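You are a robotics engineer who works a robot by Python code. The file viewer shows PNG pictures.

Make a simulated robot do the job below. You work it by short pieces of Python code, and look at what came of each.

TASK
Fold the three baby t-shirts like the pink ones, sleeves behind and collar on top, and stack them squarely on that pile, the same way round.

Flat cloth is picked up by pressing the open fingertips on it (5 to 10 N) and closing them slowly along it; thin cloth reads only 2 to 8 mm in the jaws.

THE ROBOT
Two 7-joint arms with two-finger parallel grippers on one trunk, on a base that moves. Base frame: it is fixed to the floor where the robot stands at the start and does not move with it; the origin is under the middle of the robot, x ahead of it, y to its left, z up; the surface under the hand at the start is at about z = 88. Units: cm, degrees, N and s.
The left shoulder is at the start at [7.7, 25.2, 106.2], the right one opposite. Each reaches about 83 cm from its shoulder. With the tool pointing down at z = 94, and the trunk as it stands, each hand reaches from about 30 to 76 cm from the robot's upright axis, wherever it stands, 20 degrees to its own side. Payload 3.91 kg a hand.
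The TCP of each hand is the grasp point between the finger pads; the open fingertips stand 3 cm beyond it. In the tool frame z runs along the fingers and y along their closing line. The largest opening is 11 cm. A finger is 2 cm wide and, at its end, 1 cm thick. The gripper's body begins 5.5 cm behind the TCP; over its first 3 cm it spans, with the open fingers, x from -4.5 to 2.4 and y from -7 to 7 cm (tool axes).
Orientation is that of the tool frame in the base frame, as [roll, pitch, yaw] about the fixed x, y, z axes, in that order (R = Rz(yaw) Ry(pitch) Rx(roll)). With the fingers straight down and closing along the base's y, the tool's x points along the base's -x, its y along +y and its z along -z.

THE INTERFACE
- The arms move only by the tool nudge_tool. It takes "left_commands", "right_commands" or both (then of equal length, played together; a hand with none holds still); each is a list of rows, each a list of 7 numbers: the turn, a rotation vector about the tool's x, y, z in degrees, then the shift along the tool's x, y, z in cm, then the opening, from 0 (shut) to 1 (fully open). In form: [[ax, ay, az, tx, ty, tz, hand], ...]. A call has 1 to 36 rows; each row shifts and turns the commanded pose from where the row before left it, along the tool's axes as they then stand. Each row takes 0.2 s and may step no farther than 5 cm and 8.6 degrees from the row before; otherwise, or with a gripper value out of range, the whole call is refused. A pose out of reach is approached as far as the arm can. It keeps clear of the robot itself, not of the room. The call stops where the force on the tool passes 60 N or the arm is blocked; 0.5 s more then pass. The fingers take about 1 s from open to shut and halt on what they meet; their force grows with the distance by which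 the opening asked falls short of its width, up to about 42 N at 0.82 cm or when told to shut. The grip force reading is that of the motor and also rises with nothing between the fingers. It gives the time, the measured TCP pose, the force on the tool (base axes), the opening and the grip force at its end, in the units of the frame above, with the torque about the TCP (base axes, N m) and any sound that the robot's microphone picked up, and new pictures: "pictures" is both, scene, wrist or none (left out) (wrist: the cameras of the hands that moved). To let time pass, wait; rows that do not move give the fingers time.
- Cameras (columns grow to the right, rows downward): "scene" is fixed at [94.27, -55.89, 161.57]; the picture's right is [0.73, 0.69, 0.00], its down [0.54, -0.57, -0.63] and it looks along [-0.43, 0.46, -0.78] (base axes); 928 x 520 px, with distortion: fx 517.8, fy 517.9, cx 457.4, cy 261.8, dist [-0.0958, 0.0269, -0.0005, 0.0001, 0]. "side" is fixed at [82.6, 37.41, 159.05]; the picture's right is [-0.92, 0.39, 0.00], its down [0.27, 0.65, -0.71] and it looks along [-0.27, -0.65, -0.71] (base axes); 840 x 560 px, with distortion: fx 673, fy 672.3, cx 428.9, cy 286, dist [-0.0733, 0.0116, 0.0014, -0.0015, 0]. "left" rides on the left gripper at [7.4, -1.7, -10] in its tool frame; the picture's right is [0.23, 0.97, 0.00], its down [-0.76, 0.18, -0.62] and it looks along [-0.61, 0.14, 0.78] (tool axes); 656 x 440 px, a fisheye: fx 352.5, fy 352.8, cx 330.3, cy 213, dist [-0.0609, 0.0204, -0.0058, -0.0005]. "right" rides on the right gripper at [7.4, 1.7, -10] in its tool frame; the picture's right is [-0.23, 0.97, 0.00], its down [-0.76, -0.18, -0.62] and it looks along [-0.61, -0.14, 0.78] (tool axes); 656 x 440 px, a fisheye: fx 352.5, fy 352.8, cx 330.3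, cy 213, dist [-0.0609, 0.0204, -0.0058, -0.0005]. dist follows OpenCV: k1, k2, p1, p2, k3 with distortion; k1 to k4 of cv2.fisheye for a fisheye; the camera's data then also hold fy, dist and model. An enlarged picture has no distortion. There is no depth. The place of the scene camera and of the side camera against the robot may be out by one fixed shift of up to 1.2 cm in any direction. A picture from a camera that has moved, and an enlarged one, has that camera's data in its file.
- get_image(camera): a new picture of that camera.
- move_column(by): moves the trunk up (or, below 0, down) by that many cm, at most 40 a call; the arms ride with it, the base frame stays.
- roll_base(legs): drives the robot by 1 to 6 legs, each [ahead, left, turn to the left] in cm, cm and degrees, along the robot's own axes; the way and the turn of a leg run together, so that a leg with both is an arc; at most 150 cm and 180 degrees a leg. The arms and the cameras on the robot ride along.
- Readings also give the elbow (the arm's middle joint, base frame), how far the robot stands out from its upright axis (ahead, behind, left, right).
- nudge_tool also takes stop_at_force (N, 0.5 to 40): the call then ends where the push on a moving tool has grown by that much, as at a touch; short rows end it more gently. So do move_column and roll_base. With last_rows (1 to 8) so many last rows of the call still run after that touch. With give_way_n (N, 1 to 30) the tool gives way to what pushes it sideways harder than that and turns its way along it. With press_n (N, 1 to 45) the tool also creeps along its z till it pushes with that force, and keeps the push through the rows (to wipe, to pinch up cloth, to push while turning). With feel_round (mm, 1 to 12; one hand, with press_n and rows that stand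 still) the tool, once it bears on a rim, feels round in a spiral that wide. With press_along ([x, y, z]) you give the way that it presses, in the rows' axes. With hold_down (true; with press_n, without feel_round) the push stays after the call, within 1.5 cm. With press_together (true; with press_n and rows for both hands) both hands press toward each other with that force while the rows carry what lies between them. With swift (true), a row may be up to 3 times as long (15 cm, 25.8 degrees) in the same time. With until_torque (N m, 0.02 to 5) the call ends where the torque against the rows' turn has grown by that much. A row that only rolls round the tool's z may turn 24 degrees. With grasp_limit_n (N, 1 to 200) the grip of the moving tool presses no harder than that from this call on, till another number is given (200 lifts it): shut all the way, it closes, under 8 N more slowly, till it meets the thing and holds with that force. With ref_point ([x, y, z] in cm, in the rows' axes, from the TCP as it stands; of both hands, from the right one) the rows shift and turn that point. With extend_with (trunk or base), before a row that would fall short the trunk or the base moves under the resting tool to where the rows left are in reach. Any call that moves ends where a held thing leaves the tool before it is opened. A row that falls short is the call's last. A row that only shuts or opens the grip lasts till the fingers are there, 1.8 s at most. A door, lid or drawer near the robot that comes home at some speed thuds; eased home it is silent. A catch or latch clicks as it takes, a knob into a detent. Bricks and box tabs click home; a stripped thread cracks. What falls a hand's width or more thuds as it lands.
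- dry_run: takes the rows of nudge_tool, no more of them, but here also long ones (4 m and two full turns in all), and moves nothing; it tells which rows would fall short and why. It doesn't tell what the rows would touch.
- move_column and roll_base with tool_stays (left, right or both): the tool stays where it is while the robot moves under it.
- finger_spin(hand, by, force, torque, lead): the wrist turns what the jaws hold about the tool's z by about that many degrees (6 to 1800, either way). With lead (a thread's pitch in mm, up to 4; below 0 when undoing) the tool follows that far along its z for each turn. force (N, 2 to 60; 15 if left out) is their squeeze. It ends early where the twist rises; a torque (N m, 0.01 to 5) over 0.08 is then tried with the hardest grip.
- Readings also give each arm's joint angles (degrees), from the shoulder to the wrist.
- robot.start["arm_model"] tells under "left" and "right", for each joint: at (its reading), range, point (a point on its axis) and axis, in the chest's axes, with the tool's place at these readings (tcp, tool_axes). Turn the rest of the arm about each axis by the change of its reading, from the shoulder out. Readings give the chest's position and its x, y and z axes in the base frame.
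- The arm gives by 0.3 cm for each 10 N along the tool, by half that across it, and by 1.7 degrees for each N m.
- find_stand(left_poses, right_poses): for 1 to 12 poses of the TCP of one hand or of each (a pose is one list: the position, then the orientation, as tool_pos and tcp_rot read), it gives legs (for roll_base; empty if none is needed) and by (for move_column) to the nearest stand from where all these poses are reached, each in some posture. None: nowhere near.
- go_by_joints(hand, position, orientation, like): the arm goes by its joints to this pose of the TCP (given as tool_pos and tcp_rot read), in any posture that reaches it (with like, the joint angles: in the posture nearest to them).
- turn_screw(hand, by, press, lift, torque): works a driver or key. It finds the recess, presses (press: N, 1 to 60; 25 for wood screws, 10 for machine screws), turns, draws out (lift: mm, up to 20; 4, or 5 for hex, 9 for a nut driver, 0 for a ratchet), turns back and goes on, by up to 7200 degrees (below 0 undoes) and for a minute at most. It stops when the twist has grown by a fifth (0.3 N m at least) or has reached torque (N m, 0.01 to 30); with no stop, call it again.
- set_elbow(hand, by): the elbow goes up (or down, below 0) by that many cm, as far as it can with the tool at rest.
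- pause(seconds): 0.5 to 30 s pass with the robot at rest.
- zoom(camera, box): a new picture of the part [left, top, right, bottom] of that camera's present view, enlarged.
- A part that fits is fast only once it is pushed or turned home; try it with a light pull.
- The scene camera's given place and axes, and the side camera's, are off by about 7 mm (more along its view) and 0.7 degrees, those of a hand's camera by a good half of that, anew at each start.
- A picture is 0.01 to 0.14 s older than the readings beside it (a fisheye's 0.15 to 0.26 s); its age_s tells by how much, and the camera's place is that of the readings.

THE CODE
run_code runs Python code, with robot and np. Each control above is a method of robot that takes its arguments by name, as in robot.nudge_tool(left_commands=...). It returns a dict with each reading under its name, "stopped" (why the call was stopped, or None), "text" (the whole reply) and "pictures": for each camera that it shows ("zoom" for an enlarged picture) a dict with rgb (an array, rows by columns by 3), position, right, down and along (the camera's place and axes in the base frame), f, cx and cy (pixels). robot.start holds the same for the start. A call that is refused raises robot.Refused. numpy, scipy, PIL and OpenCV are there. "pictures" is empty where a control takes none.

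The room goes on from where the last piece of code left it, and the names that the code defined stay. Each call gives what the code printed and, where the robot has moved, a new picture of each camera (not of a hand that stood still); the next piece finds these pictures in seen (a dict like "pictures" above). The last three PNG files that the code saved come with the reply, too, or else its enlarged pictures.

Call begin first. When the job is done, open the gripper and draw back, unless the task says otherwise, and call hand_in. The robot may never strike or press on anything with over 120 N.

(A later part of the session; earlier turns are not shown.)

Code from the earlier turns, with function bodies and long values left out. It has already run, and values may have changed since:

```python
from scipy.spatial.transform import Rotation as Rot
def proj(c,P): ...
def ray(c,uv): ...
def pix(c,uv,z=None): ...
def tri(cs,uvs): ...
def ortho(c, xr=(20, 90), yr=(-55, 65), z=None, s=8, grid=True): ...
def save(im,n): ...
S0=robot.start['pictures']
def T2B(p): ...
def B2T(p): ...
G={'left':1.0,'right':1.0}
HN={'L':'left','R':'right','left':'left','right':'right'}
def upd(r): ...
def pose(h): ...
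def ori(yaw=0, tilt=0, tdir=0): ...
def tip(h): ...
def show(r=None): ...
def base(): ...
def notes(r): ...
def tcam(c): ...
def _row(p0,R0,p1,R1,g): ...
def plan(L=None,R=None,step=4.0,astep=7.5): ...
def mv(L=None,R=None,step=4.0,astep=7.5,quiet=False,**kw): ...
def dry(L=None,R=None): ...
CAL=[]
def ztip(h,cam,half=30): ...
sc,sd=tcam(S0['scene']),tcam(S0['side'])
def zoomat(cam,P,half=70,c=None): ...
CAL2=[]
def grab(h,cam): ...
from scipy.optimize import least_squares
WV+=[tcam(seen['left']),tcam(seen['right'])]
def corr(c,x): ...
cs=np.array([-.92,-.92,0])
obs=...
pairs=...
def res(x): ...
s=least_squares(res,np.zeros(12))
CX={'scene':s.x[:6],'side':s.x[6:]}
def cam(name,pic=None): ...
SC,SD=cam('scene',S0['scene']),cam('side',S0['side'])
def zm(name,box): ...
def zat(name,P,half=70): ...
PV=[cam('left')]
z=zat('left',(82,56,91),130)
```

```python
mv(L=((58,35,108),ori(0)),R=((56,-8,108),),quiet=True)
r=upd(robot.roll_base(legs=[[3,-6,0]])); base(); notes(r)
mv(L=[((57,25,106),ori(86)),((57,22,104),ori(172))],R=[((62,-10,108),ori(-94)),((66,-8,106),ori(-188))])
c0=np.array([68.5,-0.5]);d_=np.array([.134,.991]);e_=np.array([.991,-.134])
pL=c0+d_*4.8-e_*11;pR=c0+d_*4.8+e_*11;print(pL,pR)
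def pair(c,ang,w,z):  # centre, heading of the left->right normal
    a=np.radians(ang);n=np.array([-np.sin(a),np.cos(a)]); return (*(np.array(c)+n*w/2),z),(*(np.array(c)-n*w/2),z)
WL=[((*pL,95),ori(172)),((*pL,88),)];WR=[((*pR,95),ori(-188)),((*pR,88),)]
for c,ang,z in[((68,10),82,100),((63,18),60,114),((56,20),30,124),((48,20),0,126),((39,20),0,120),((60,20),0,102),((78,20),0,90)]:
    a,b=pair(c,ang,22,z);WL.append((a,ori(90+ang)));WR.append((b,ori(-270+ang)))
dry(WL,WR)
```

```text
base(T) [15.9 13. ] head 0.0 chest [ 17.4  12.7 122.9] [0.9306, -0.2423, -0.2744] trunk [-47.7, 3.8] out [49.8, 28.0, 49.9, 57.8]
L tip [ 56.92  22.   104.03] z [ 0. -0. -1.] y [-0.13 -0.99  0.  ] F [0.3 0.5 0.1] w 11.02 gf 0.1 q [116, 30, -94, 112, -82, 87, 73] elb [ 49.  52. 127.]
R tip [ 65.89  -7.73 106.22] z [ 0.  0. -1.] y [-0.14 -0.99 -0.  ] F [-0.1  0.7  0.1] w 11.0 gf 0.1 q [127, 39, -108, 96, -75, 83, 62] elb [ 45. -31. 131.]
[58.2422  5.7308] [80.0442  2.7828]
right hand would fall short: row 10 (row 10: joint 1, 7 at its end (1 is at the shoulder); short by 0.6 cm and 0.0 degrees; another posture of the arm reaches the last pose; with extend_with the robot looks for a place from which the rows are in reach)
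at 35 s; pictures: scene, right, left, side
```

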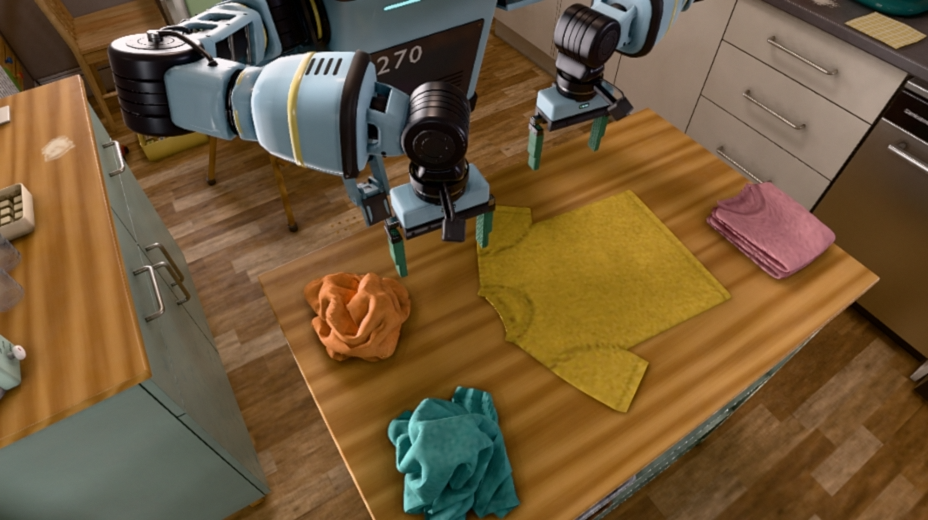

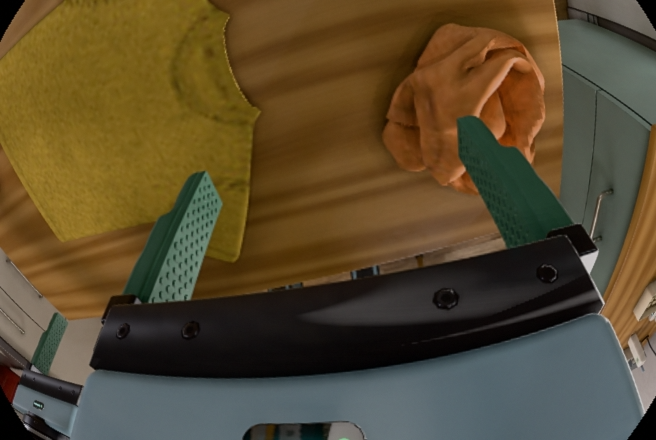

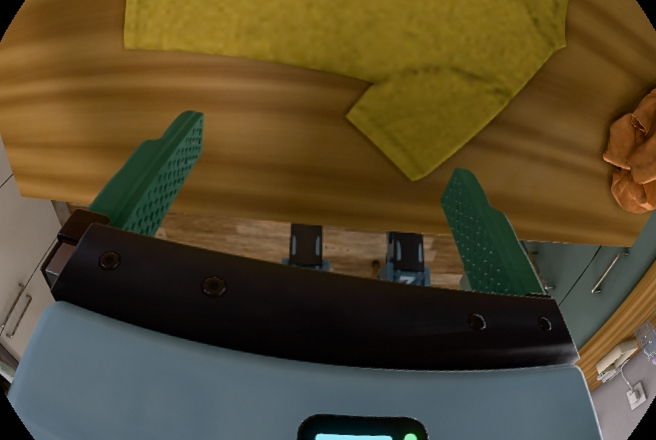

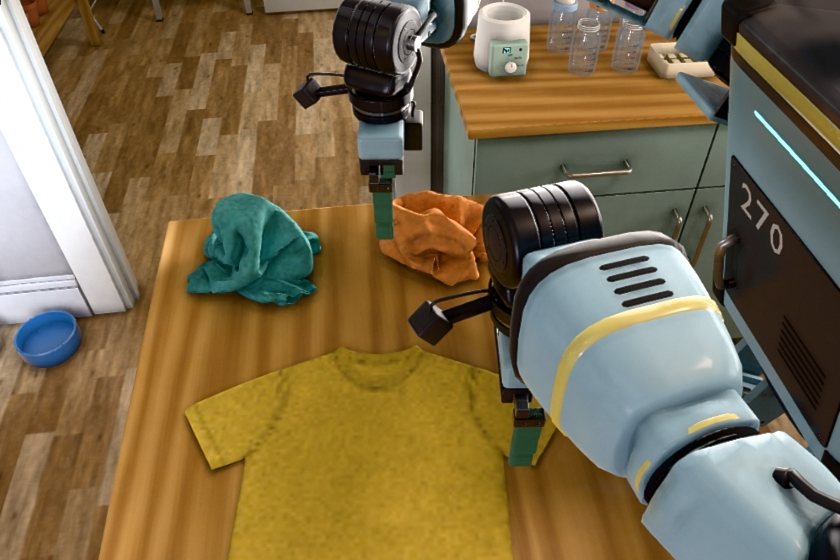

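```python
def still(hs,g,n=1,**kw):
    hs=[HN[h] for h in hs]
    gs=g if isinstance(g,dict) else {h:g for h in hs}
    rows={h+'_commands':[[0,0,0,0,0,0,float(G[h]+(gs[h]-G[h])*(i+1)/n)] for i in range(n)] for h in hs}
    r=upd(robot.nudge_tool(**rows,**kw))
    for h in hs:G[h]=gs[h]
    notes(r); return r
def pinch(hs,F=7,n=10,pre=5,**kw):
    hs=[HN[h] for h in hs]
    rows={h+'_commands':[[0,0,0,0,0,0,float(G[h])]]*pre+[[0,0,0,0,0,0,float(G[h]*(1-(i+1)/n))] for i in range(n)]+[[0,0,0,0,0,0,0.]]*2 for h in hs}
    r=upd(robot.nudge_tool(**rows,press_n=F,**kw))
    for h in hs:G[h]=0.
    notes(r); show(r); return r
pL=c0+d_*5.9-e_*10.5;pR=c0+d_*5.9+e_*10.5
mv(L=[((*pL,95),ori(172),.32),((*pL,88.9),)],R=[((72,-4,106),),((78,0,104),None,.32)],step=3)
save(cam('left')['rgb'],'a')
r=pinch('L')
save(zat('scene',tip('L')+[0,0,1],70)['rgb'],'b')
```

```text
L tip [58.86  6.78 88.78] z [-0. -0. -1.] y [-0.14 -0.99  0.  ] F [ 0.  -0.9 -0.5] w 3.5 gf 0.0 q [100, 1, -104, 83, -94, 76, 75] elb [ 52.  36. 119.]
R tip [ 78.08  -0.21 103.97] z [ 0.  0. -1.] y [-0.14 -0.99 -0.  ] F [-0.3  0.2  0.4] w 3.56 gf 0.0 q [116, 12, -106, 51, -73, 86, 45] elb [ 52. -16. 128.]
L tip [58.95  6.68 88.33] z [-0.  0. -1.] y [-0.14 -0.99 -0.  ] F [0.1 1.3 7.4] w 0.39 gf 27.4 q [100, 1, -104, 83, -94, 76, 75] elb [ 52.  36. 118.]
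R tip [ 7.8100e+01 -9.0000e-02  1.0398e+02] z [ 0. -0. -1.] y [-0.14 -0.99 -0.  ] F [-0.7 -0.3 -0.6] w 3.56 gf 0.1 q [116, 12, -106, 52, -74, 86, 45] elb [ 52. -16. 127.]
at 42 s; pictures: scene, right, left, side, a.png, b.png
```

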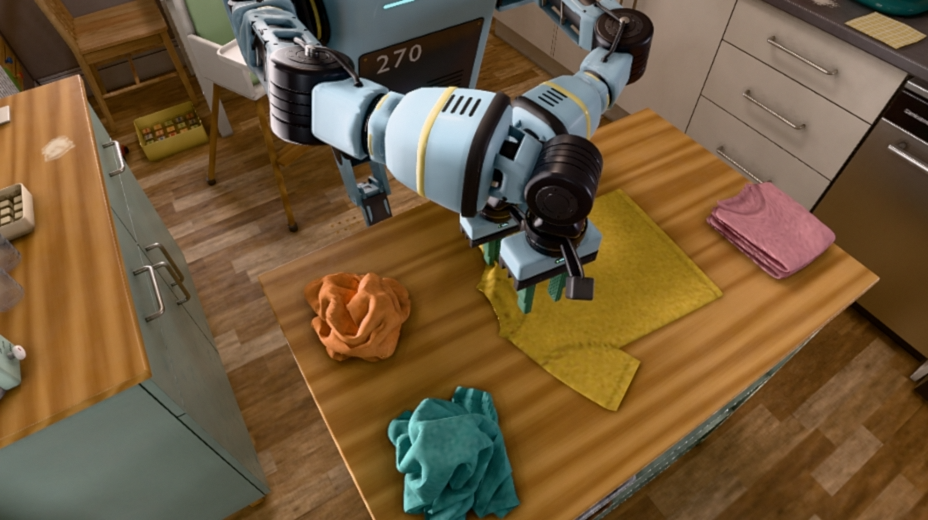

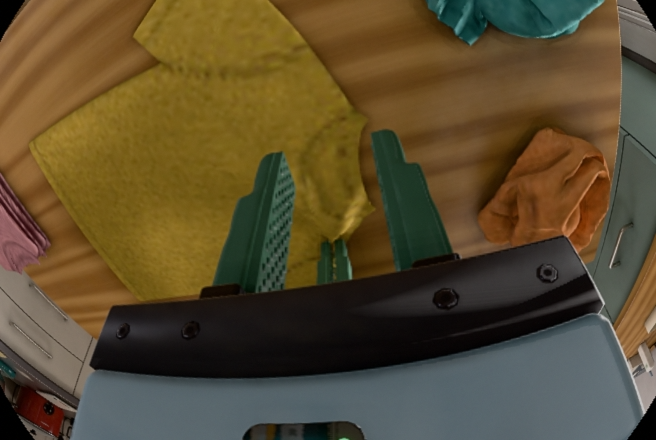

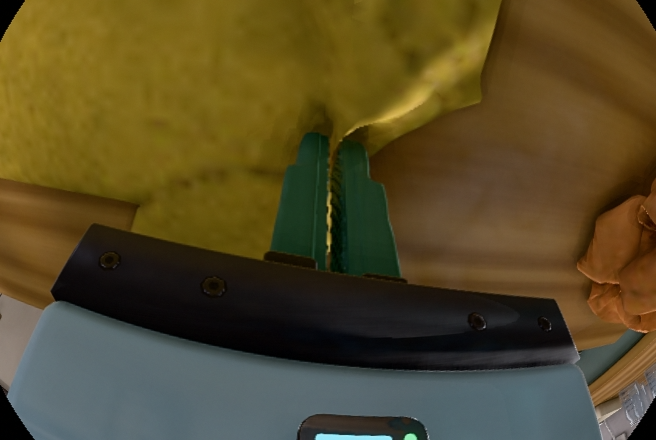

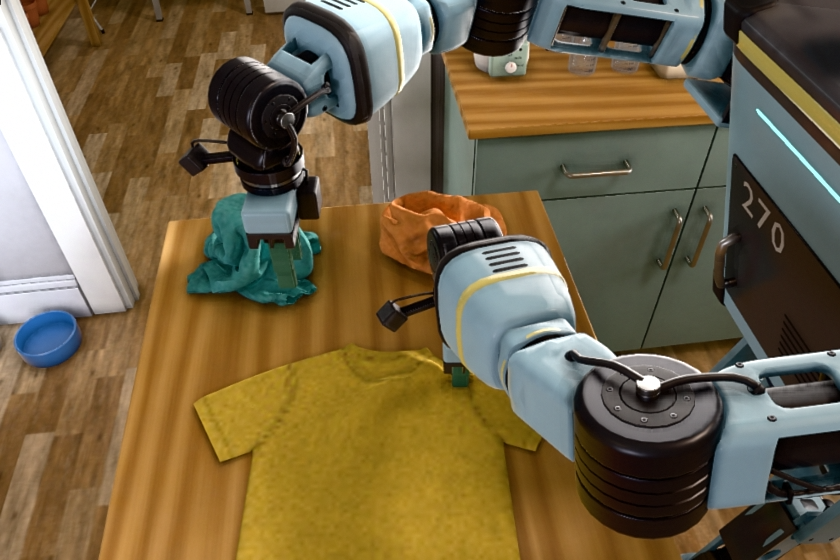

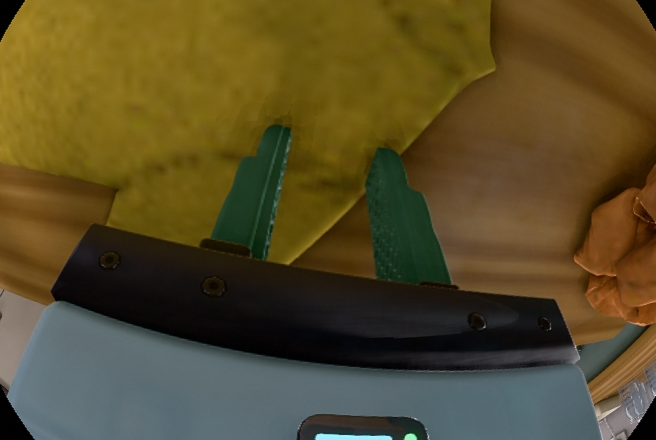

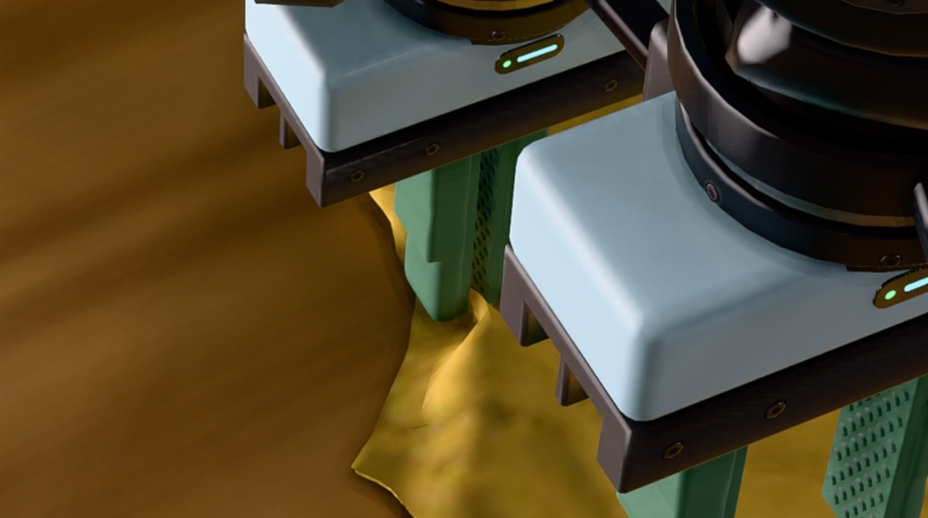

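```python
print(pix(SD,[(290,362),(352,345),(195,403)],88.3).round(1))
q=pix(SD,[(290,362)],88.3)[0][:2]; pR=q-e_*1.5+d_*1.9; print(pR)
mv(R=[((*pR,94),ori(-188)),((*pR,88.9),)],step=3)
save(cam('right')['rgb'],'a')
r=pinch('R')
```

```text
[[80.5  0.6 88.3]
 [72.2 -1.1 88.3]
 [92.5  5.5 88.3]]
[79.28900971  2.65941051]
L tip [58.95  6.67 88.33] z [-0.  0. -1.] y [-0.14 -0.99 -0.  ] F [-1.1  1.4  6.5] w 0.39 gf 27.7 q [100, 1, -104, 83, -94, 76, 75] elb [ 52.  36. 118.]
R tip [79.22  2.63 88.8 ] z [ 0.  0. -1.] y [-0.14 -0.99 -0.  ] F [0.3 0.1 0.1] w 3.56 gf 0.0 q [100, 2, -108, 35, -78, 75, 40] elb [ 52. -11. 118.]
L tip [58.94  6.68 88.33] z [-0.  0. -1.] y [-0.14 -0.99 -0.  ] F [1.5 0.5 6.4] w 0.39 gf 27.2 q [100, 1, -104, 83, -94, 76, 75] elb [ 52.  36. 118.]
R tip [79.17  2.7  88.19] z [ 0.    0.01 -1.  ] y [-0.14 -0.99 -0.01] F [-0.1  0.5  9.2] w 0.35 gf 41.9 q [99, 1, -108, 32, -78, 75, 39] elb [ 52. -10. 118.]
at 49 s; pictures: scene, right, side, a.png
```

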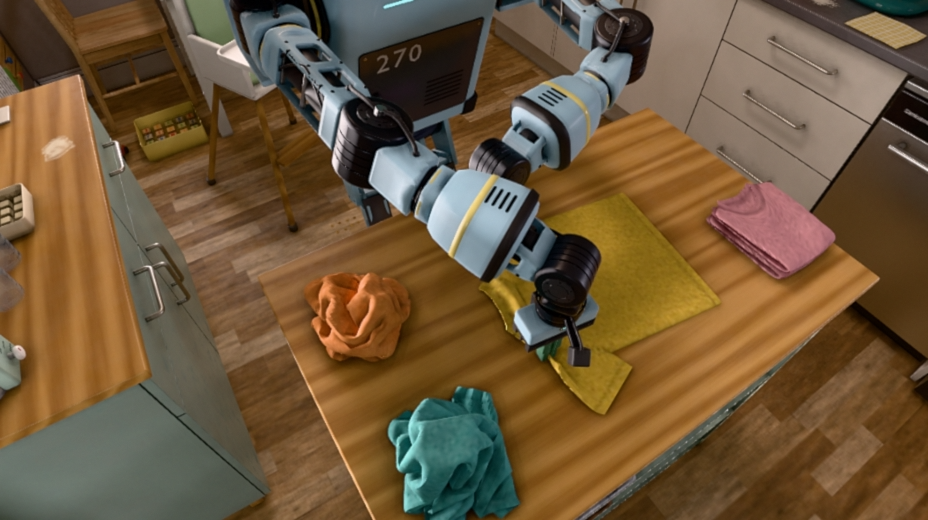

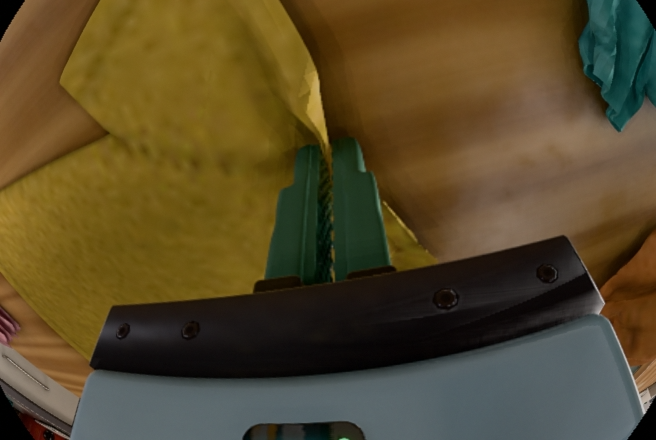

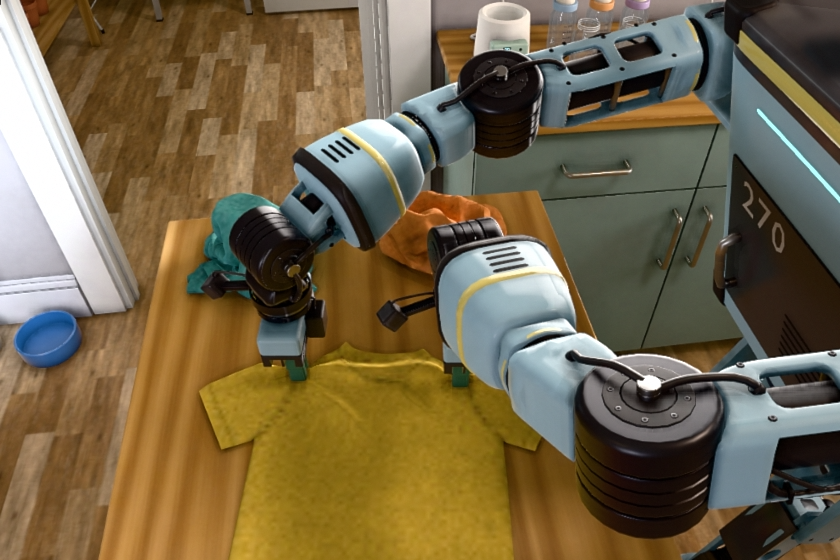

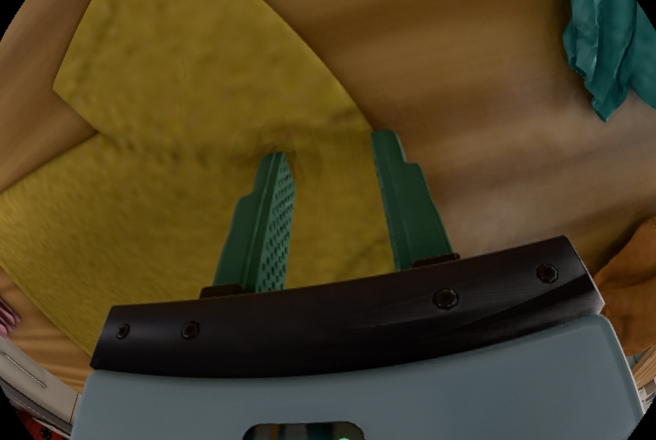

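```python
WL=[];WR=[]
for c,ang,z in[((69,5),79,92),((68,10),76,102),((63,17),58,115),((58,19),30,124),((54,19),0,127)]:
    a,b=pair(c,ang,20.4,z);WL.append((a,ori(91+ang)));WR.append((b,ori(-269+ang)))
mv(WL[:2],WR[:2],step=2.5)
save(cam('side')['rgb'],'a')
mv(WL[2:],WR[2:],step=2.5,astep=5)
```

```text
!! left off by 0.5 cm 0.5 deg
L tip [ 58.05  12.55 101.46] z [ 0. -0. -1.] y [-0.23 -0.97  0.  ] F [1.2 0.5 0.8] w 0.38 gf 26.5 q [112, 14, -95, 99, -85, 86, 72] elb [ 52.  43. 126.]
R tip [ 77.71   7.55 101.61] z [ 0.   -0.01 -1.  ] y [-0.22 -0.98  0.01] F [-0.4 -0.6  0.4] w 0.35 gf 42.2 q [112, 1, -105, 42, -75, 85, 52] elb [ 52. -10. 126.]
L tip [ 53.92  28.98 127.16] z [-0.01  0.   -1.  ] y [-1.   -0.02  0.01] F [ 0.2 -0.9 -0.3] w 0.36 gf 25.8 q [132, 37, -84, 103, -60, 107, -17] elb [ 42.  56. 139.]
R tip [ 54.23   8.61 126.84] z [-0.    0.01 -1.  ] y [-1.   -0.02  0.  ] F [-0.3  0.5  0.1] w 0.35 gf 42.1 q [141, 18, -96, 92, -53, 95, 163] elb [ 43. -20. 144.]
at 56 s; pictures: scene, right, left, side, a.png
```

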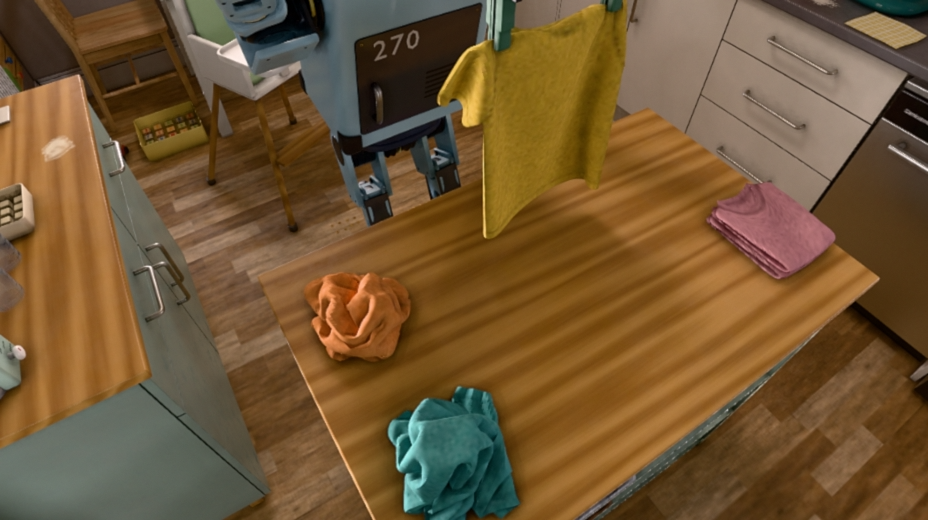

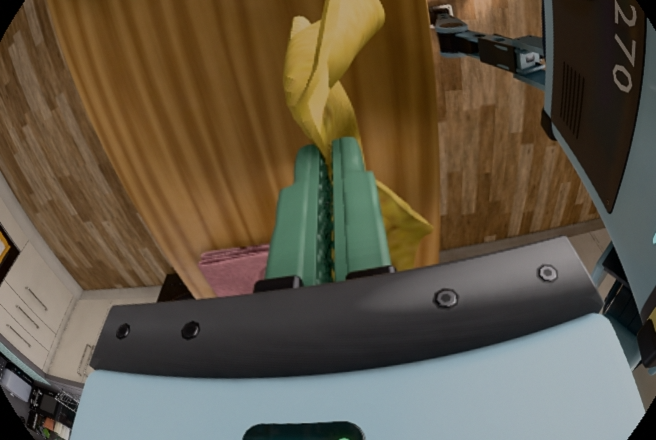

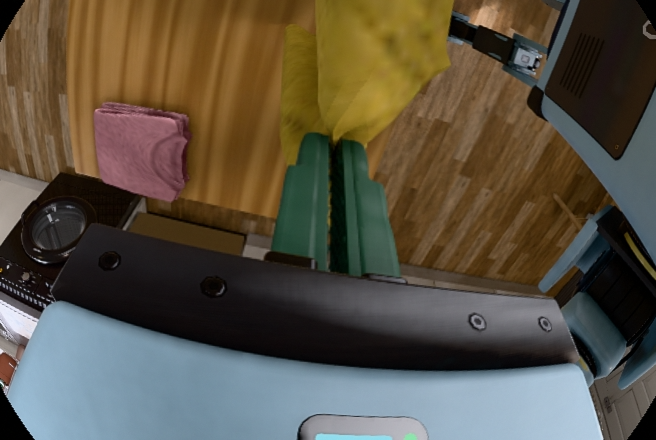

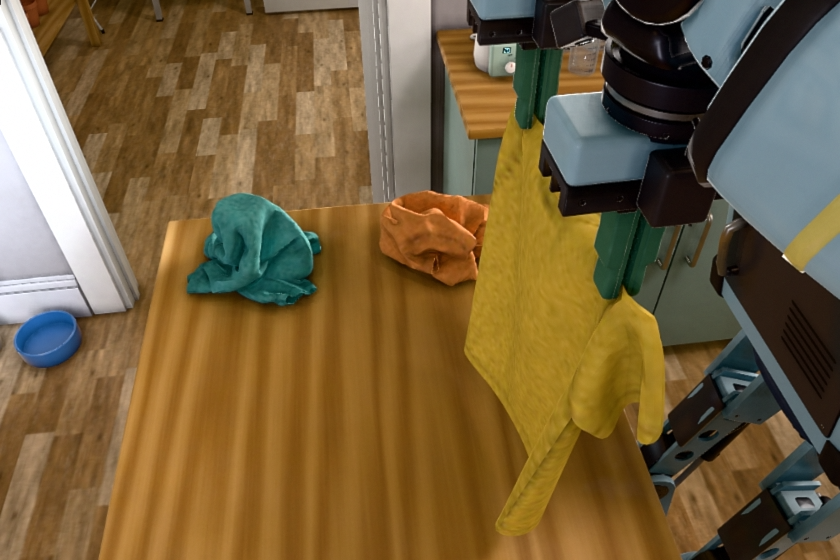

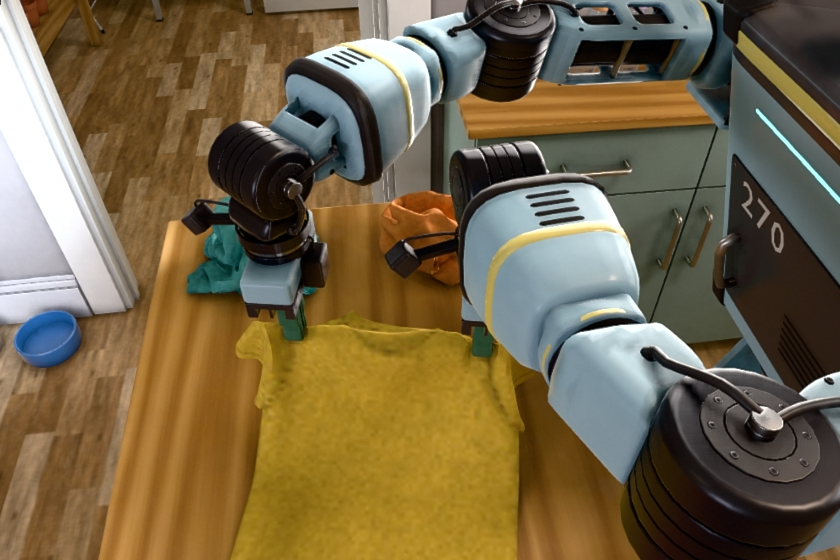

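```python
print('chair legs',pix(SC,[(293,229),(212,183),(435,110)],0).round(0),'tray',pix(SC,[(255,85)],72).round(0),'counter',pix(SC,[(150,375),(80,75)],88).round(0))
print('hem corners',tri([SC,SD],[(490,237),(467,352)]),tri([SC,SD],[(595,189),(505,535)]))
```

```text
chair legs [[ -57.  -10.    0.]
 [-106.  -32.    0.]
 [ -96.   84.    0.]] tray [[-50.  -7.  72.]] counter [[ 48. -53.  88.]
 [-58. -51.  88.]]
hem corners (array([57.92622652,  6.48657215, 93.65507571]), [0.20954467065740245, 0.2095446706573984]) (array([58.6779092 , 30.28193931, 93.76170024]), [0.037574432964937426, 0.037574432964931626])
at 56 s; pictures: none, as the robot has not moved
```

```python
r=upd(robot.roll_base(legs=[[-17,6,0]])); base(); notes(r)
def pm(path,w,yL=91,yR=-269,tilt=0,**kw):
    WL=[];WR=[]
    for p in path:
        c,ang,z=p[:3]; t=p[3] if len(p)>3 else tilt
        a,b=pair(c,ang,w,z);WL.append((a,ori(yL+ang,t,ang)));WR.append((b,ori(yR+ang,t,ang)))
    return mv(WL,WR,**kw)
pm([((34,20),-1,125),((34,20),-1,108)],20.4,step=2.5)
save(cam('side')['rgb'],'a')
pm([((46,20),-1,103),((58,20),-1,101)],20.4,step=2)
```

```text
base(T) [-1.3 18.8] head 0.2 chest [ -1.9  19.3 124.6] [0.9479, -0.2473, -0.201] trunk [-49.5, 1.9] out [43.4, 28.0, 49.8, 38.8]
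  !! left off by 0.6 cm 0.3 deg
L tip [ 34.67  30.07 107.64] z [-0.  0. -1.] y [-1.  0.  0.] F [-0.  -0.2  0. ] w 0.36 gf 25.5 q [122, 34, -96, 121, -76, 86, -4] elb [ 30.  60. 131.]
R tip [ 34.22   9.65 107.79] z [-0.01 -0.   -1.  ] y [-1.   -0.    0.01] F [ 0.1  0.5 -0.6] w 0.35 gf 42.1 q [139, 27, -114, 120, -66, 70, 172] elb [ 28. -19. 139.]
L tip [ 58.14  30.24 100.98] z [-0.  0. -1.] y [-1.  0.  0.] F [ 0.2 -0.3 -0.2] w 0.36 gf 24.8 q [112, 16, -98, 63, -82, 86, -44] elb [ 35.  51. 125.]
R tip [ 57.96   9.93 101.21] z [ 0.01  0.01 -1.  ] y [-1.    0.   -0.01] F [-1.1 -0.3 -0.1] w 0.35 gf 42.3 q [120, 10, -116, 62, -66, 76, 135] elb [ 35. -10. 129.]
at 68 s; pictures: scene, right, left, side, a.png
```

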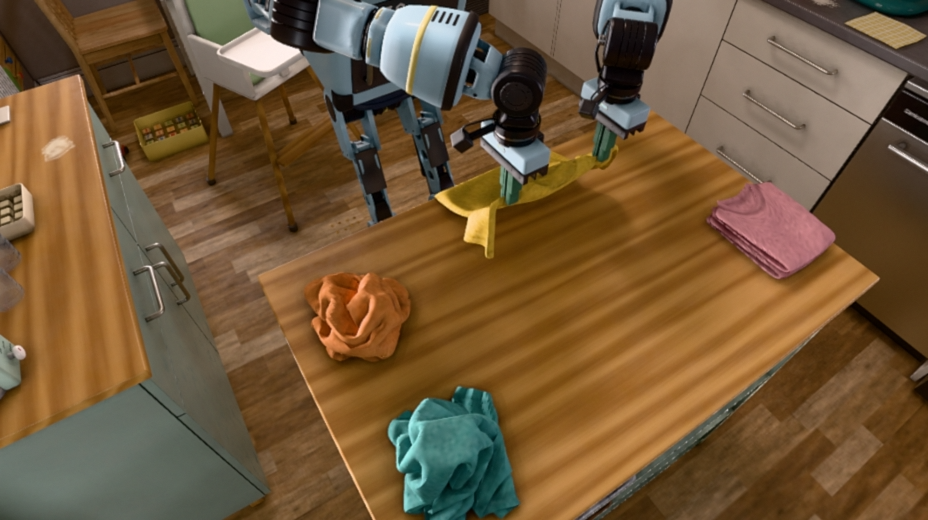

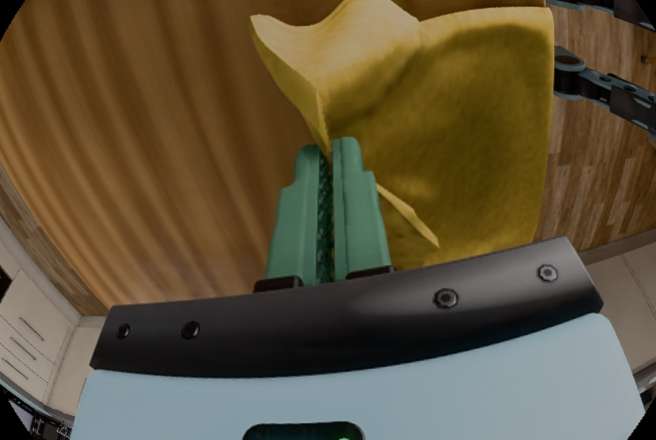

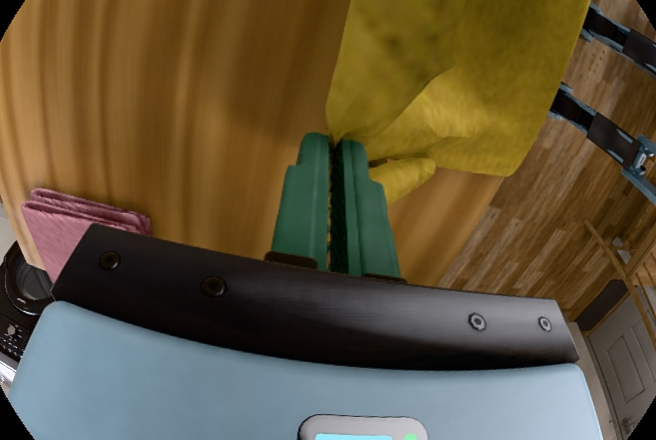

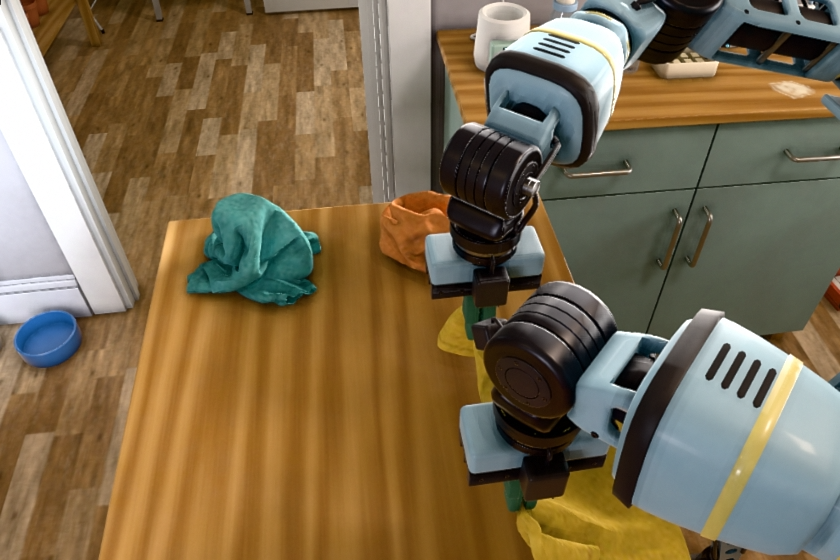

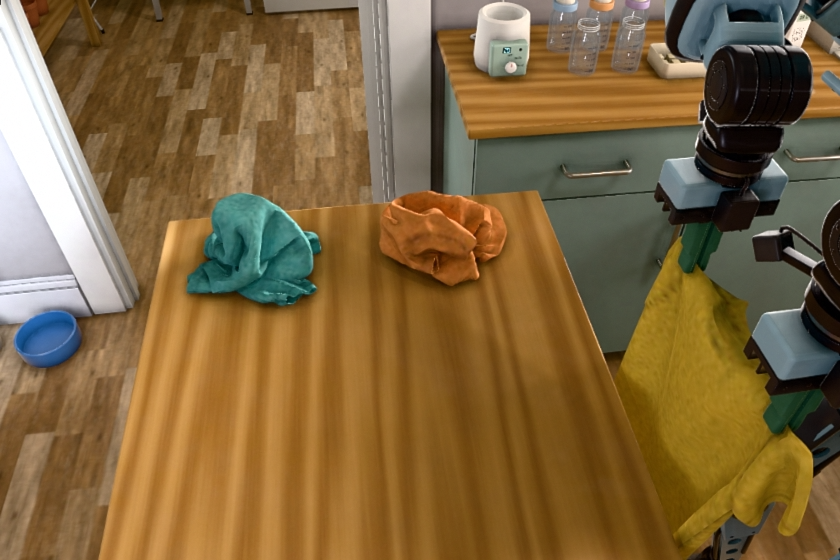

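```python
r=upd(robot.roll_base(legs=[[18,0,0]])); base(); notes(r); show()
pm([((77,20),-1,95),((78,20),-1,89.5)],20.4,step=1.5)
```

```text
base(T) [16.9 19. ] head 0.2 chest [ 18.9  19.  122.7] [0.9278, -0.2416, -0.2843] trunk [-47.5, 4.0] out [65.5, 28.0, 38.8, 36.4]
L tip [ 76.77  30.28 100.9 ] z [-0.01 -0.   -1.  ] y [-1.   -0.    0.01] F [-0.  -0.6 -1.1] w 0.36 gf 25.8 q [112, 16, -98, 63, -82, 86, -44] elb [ 53.  50. 125.]
R tip [ 76.63   9.93 100.86] z [-0.  0. -1.] y [-1.  0.  0.] F [ 0.   0.7 -0.5] w 0.35 gf 42.2 q [120, 10, -116, 61, -66, 77, 135] elb [ 53. -10. 129.]
L tip [77.85 30.02 89.65] z [ 0.01 -0.01 -1.  ] y [-1.   -0.   -0.01] F [ 0.5 -0.2 -0.2] w 0.36 gf 25.4 q [101, 12, -101, 53, -87, 77, -48] elb [ 53.  48. 118.]
R tip [77.42  9.91 89.67] z [ 0.  0. -1.] y [-1.  0. -0.] F [0.5 0.8 0.3] w 0.35 gf 42.1 q [108, 6, -118, 51, -70, 69, 131] elb [ 54.  -7. 122.]
at 73 s; pictures: scene, right, left, side
```

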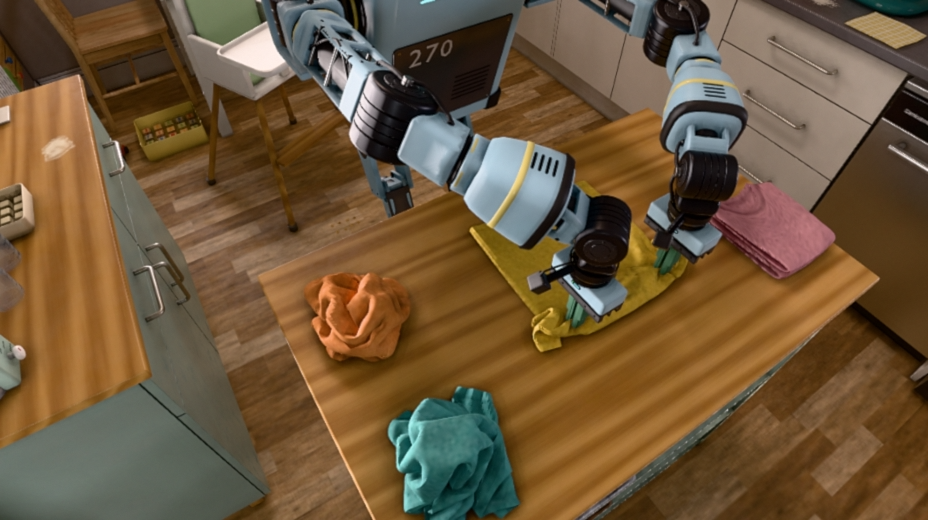

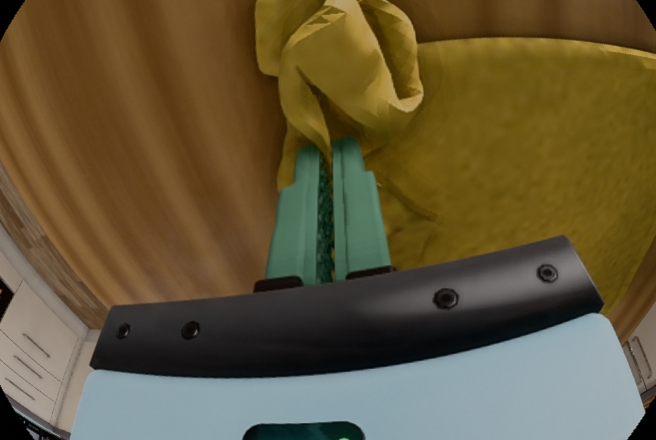

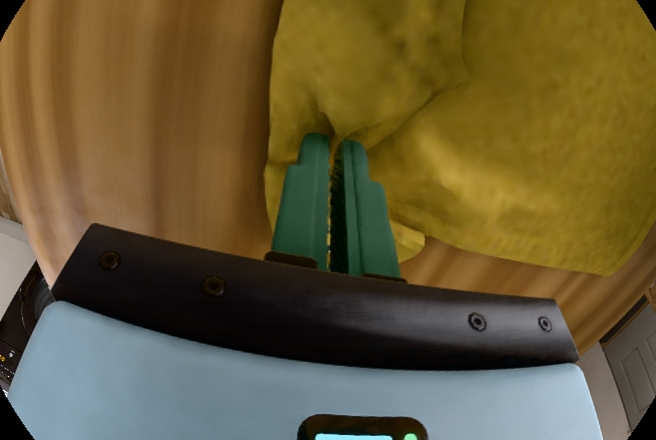

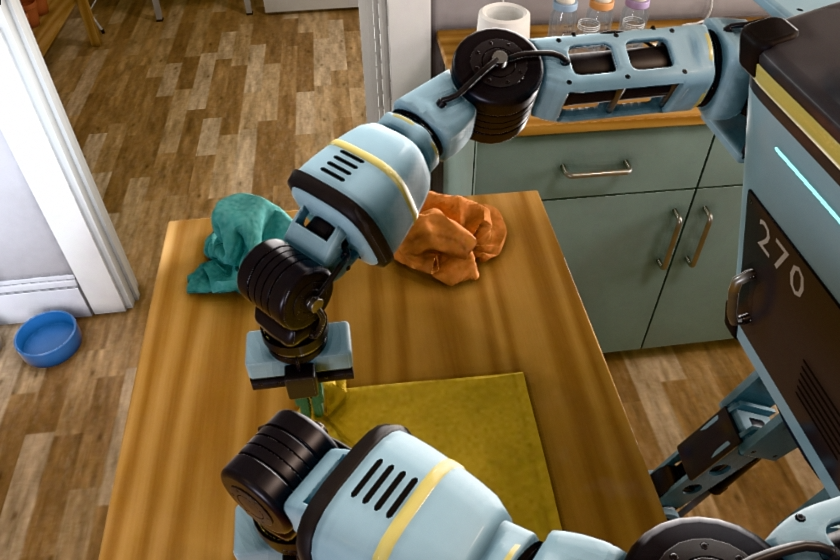

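```python
print(pix(SD,[(523,372)],88.3),pix(SC,[(470,228)],88.3))
pm([((78,20),-1,92)],20.4,step=1.5,quiet=True)
r=upd(robot.roll_base(legs=[[4,0,0]])); base(); notes(r)
pm([((84,20),-1,92),((85,20),-1,89.3)],20.6,step=1.5)
```

```text
[[50.56206572  6.73980517 88.3       ]] [[50.00105317  7.46841828 88.3       ]]
base(T) [21.  18.9] head 0.1 chest [ 22.5  18.9 122.6] [0.9293, -0.242, -0.2791] trunk [-47.5, 4.0] out [66.7, 28.0, 36.5, 34.2]
L tip [85.32 30.43 89.15] z [-0. -0. -1.] y [-1. -0.  0.] F [0.1 0.4 0.2] w 0.36 gf 25.8 q [99, 2, -99, 30, -85, 79, -61] elb [ 58.  42. 117.]
R tip [84.93  9.67 89.44] z [ 0.   -0.01 -1.  ] y [-1. -0. -0.] F [-0.2  0.   0. ] w 0.35 gf 42.2 q [102, -2, -116, 29, -68, 74, 119] elb [ 57.  -2. 119.]
at 77 s; pictures: scene, right, left, side
```

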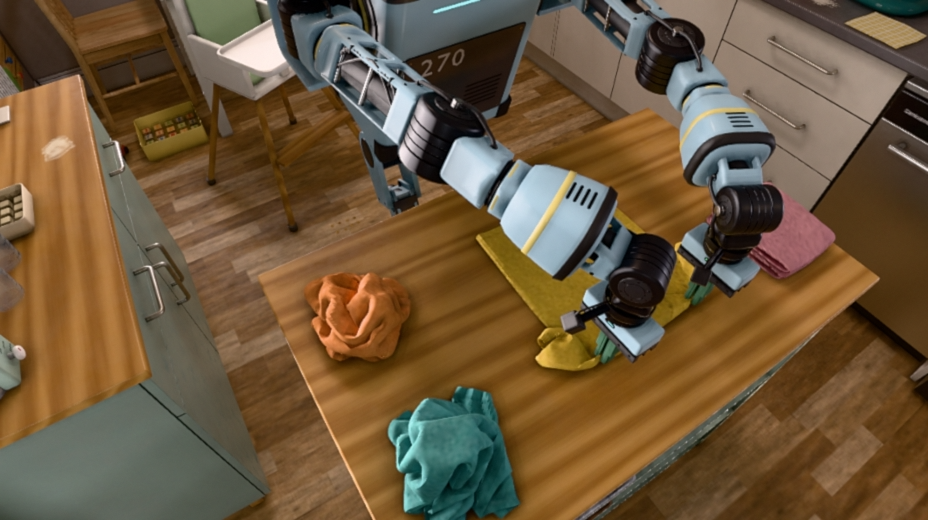

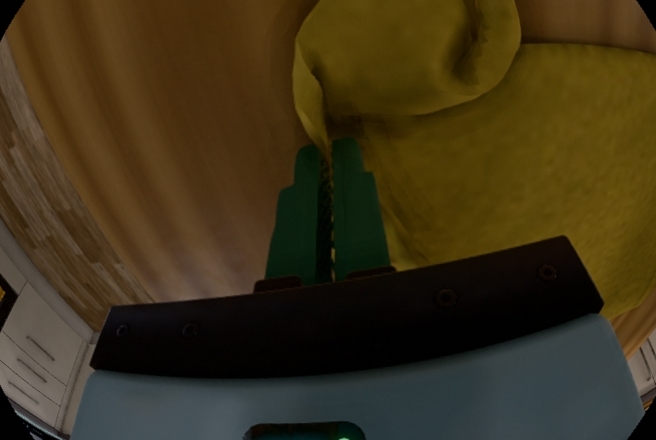

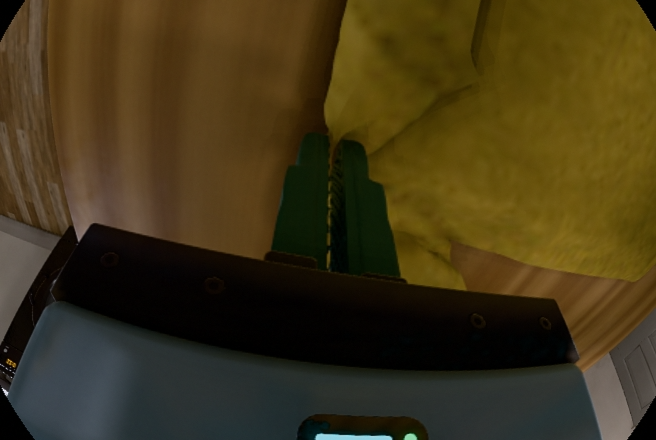

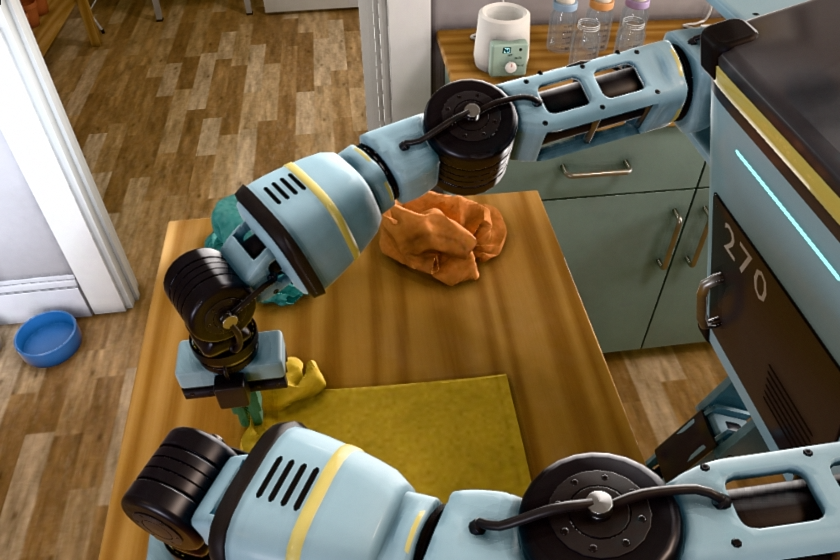

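```python
def up(h,dz,g=None,R=None): return (tip(h)+[0,0,dz],R,g)
still('LR',.3,n=4)
mv(up('L',5),up('R',5),step=2,quiet=True)
mv(L=((72,36,104),ori(90),.5),R=((72,2,104),ori(-225),.5),quiet=True)
mv(L=((52,55,108),ori(90)),R=((45,-18,112),ori(-180)),quiet=True)
def look(xr=(36,102),yr=(-12,52),s=14,z=88.4,name='top',which='scene'):
    global CS,CD
    CS=cam('scene')
    P=np.array([[x,y,z] for x in xr for y in yr]); uv=proj(SC,P)
    b=[max(0,uv[:,0].min()),max(0,uv[:,1].min()),min(928,uv[:,0].max()),min(520,uv[:,1].max())]
    CS=zm('scene',b)
    im=ortho(CS,xr,yr,z,s); save(im,name); return im
look();
```

```text
!! left off by 0.5 cm 0.3 deg
  !! left off by 0.5 cm 0.2 deg
at 85 s; pictures: scene, right, left, side, top.png
```

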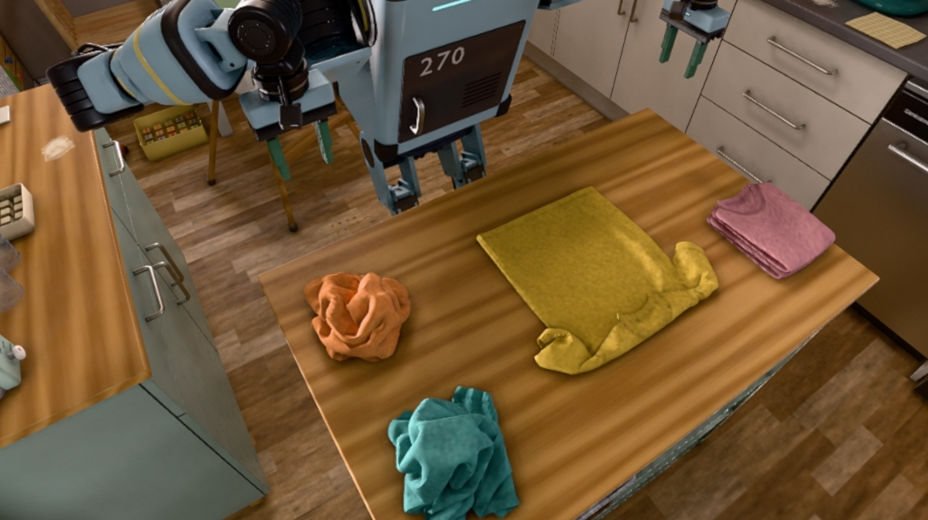

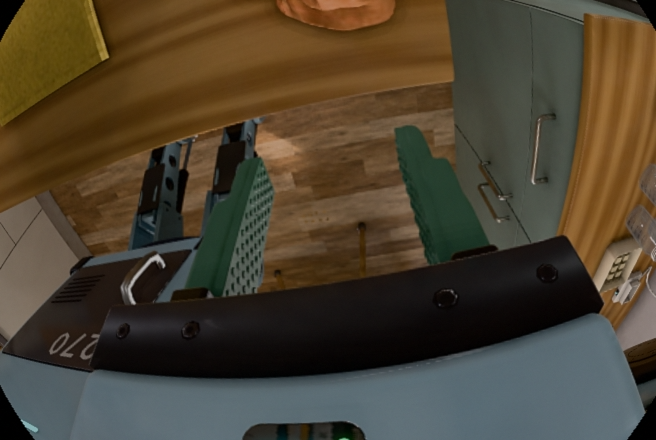

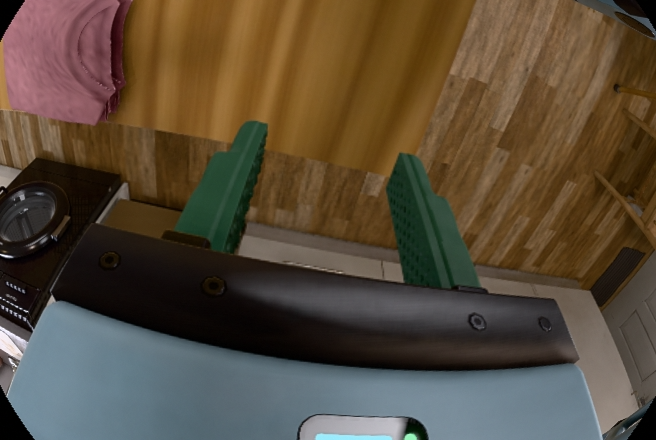

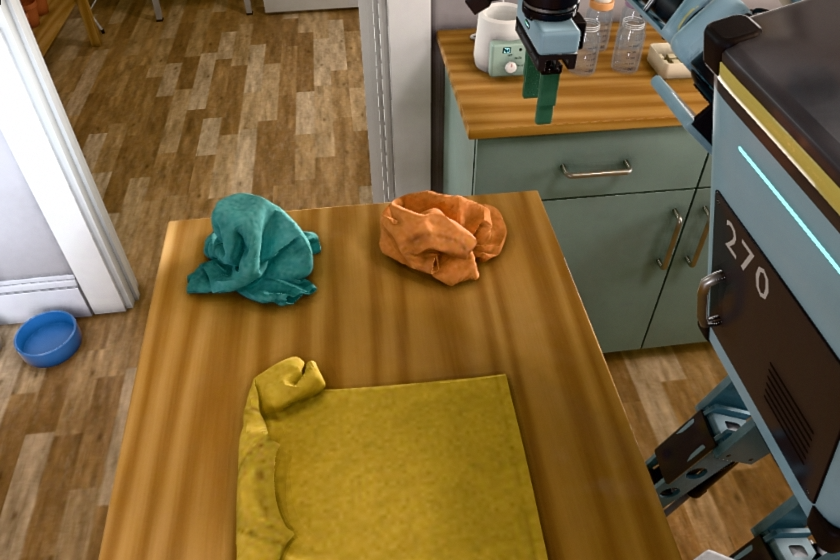

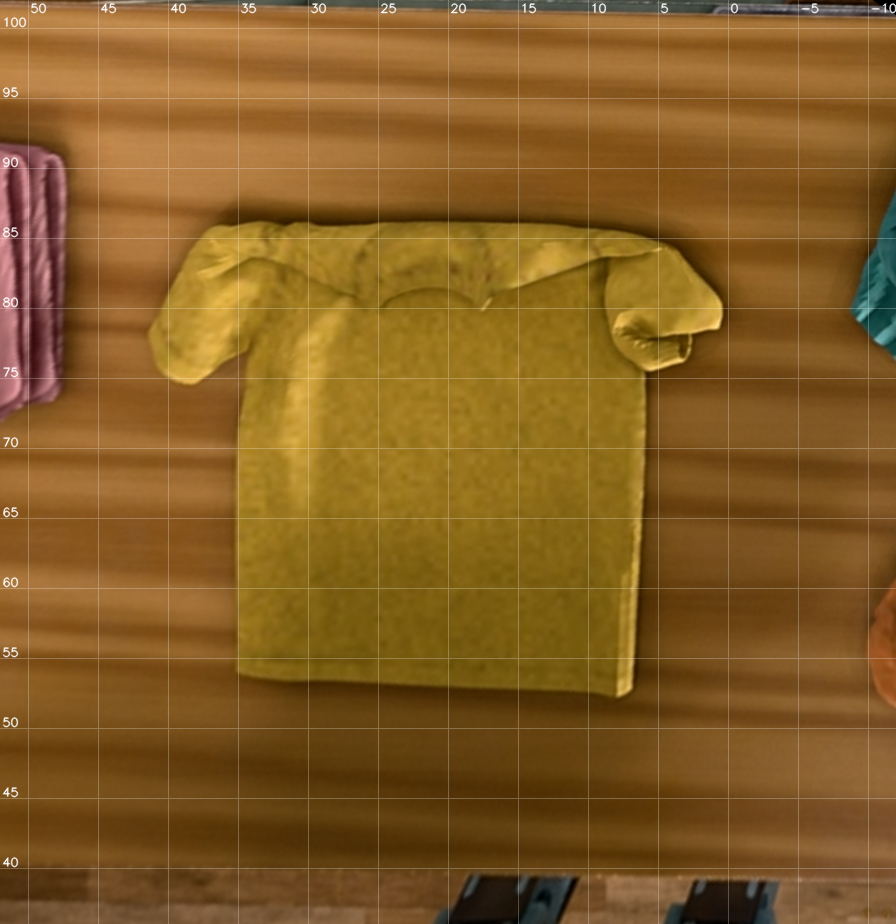

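```python
z1=zat('scene',(80,6,89),70); z2=zat('scene',(80,36,89),70); z3=zat('side',(79,6,89),80); z4=zat('scene',(55,8,88),70); z5=zat('side',(55,8,88),70)
save(np.vstack([z1['rgb'],z2['rgb']]),'a'); save(z3['rgb'],'b'); save(np.vstack([z4['rgb'][:,:840],z5['rgb']]),'c')
```

```text
at 85 s; pictures: a.png, b.png, c.png
```

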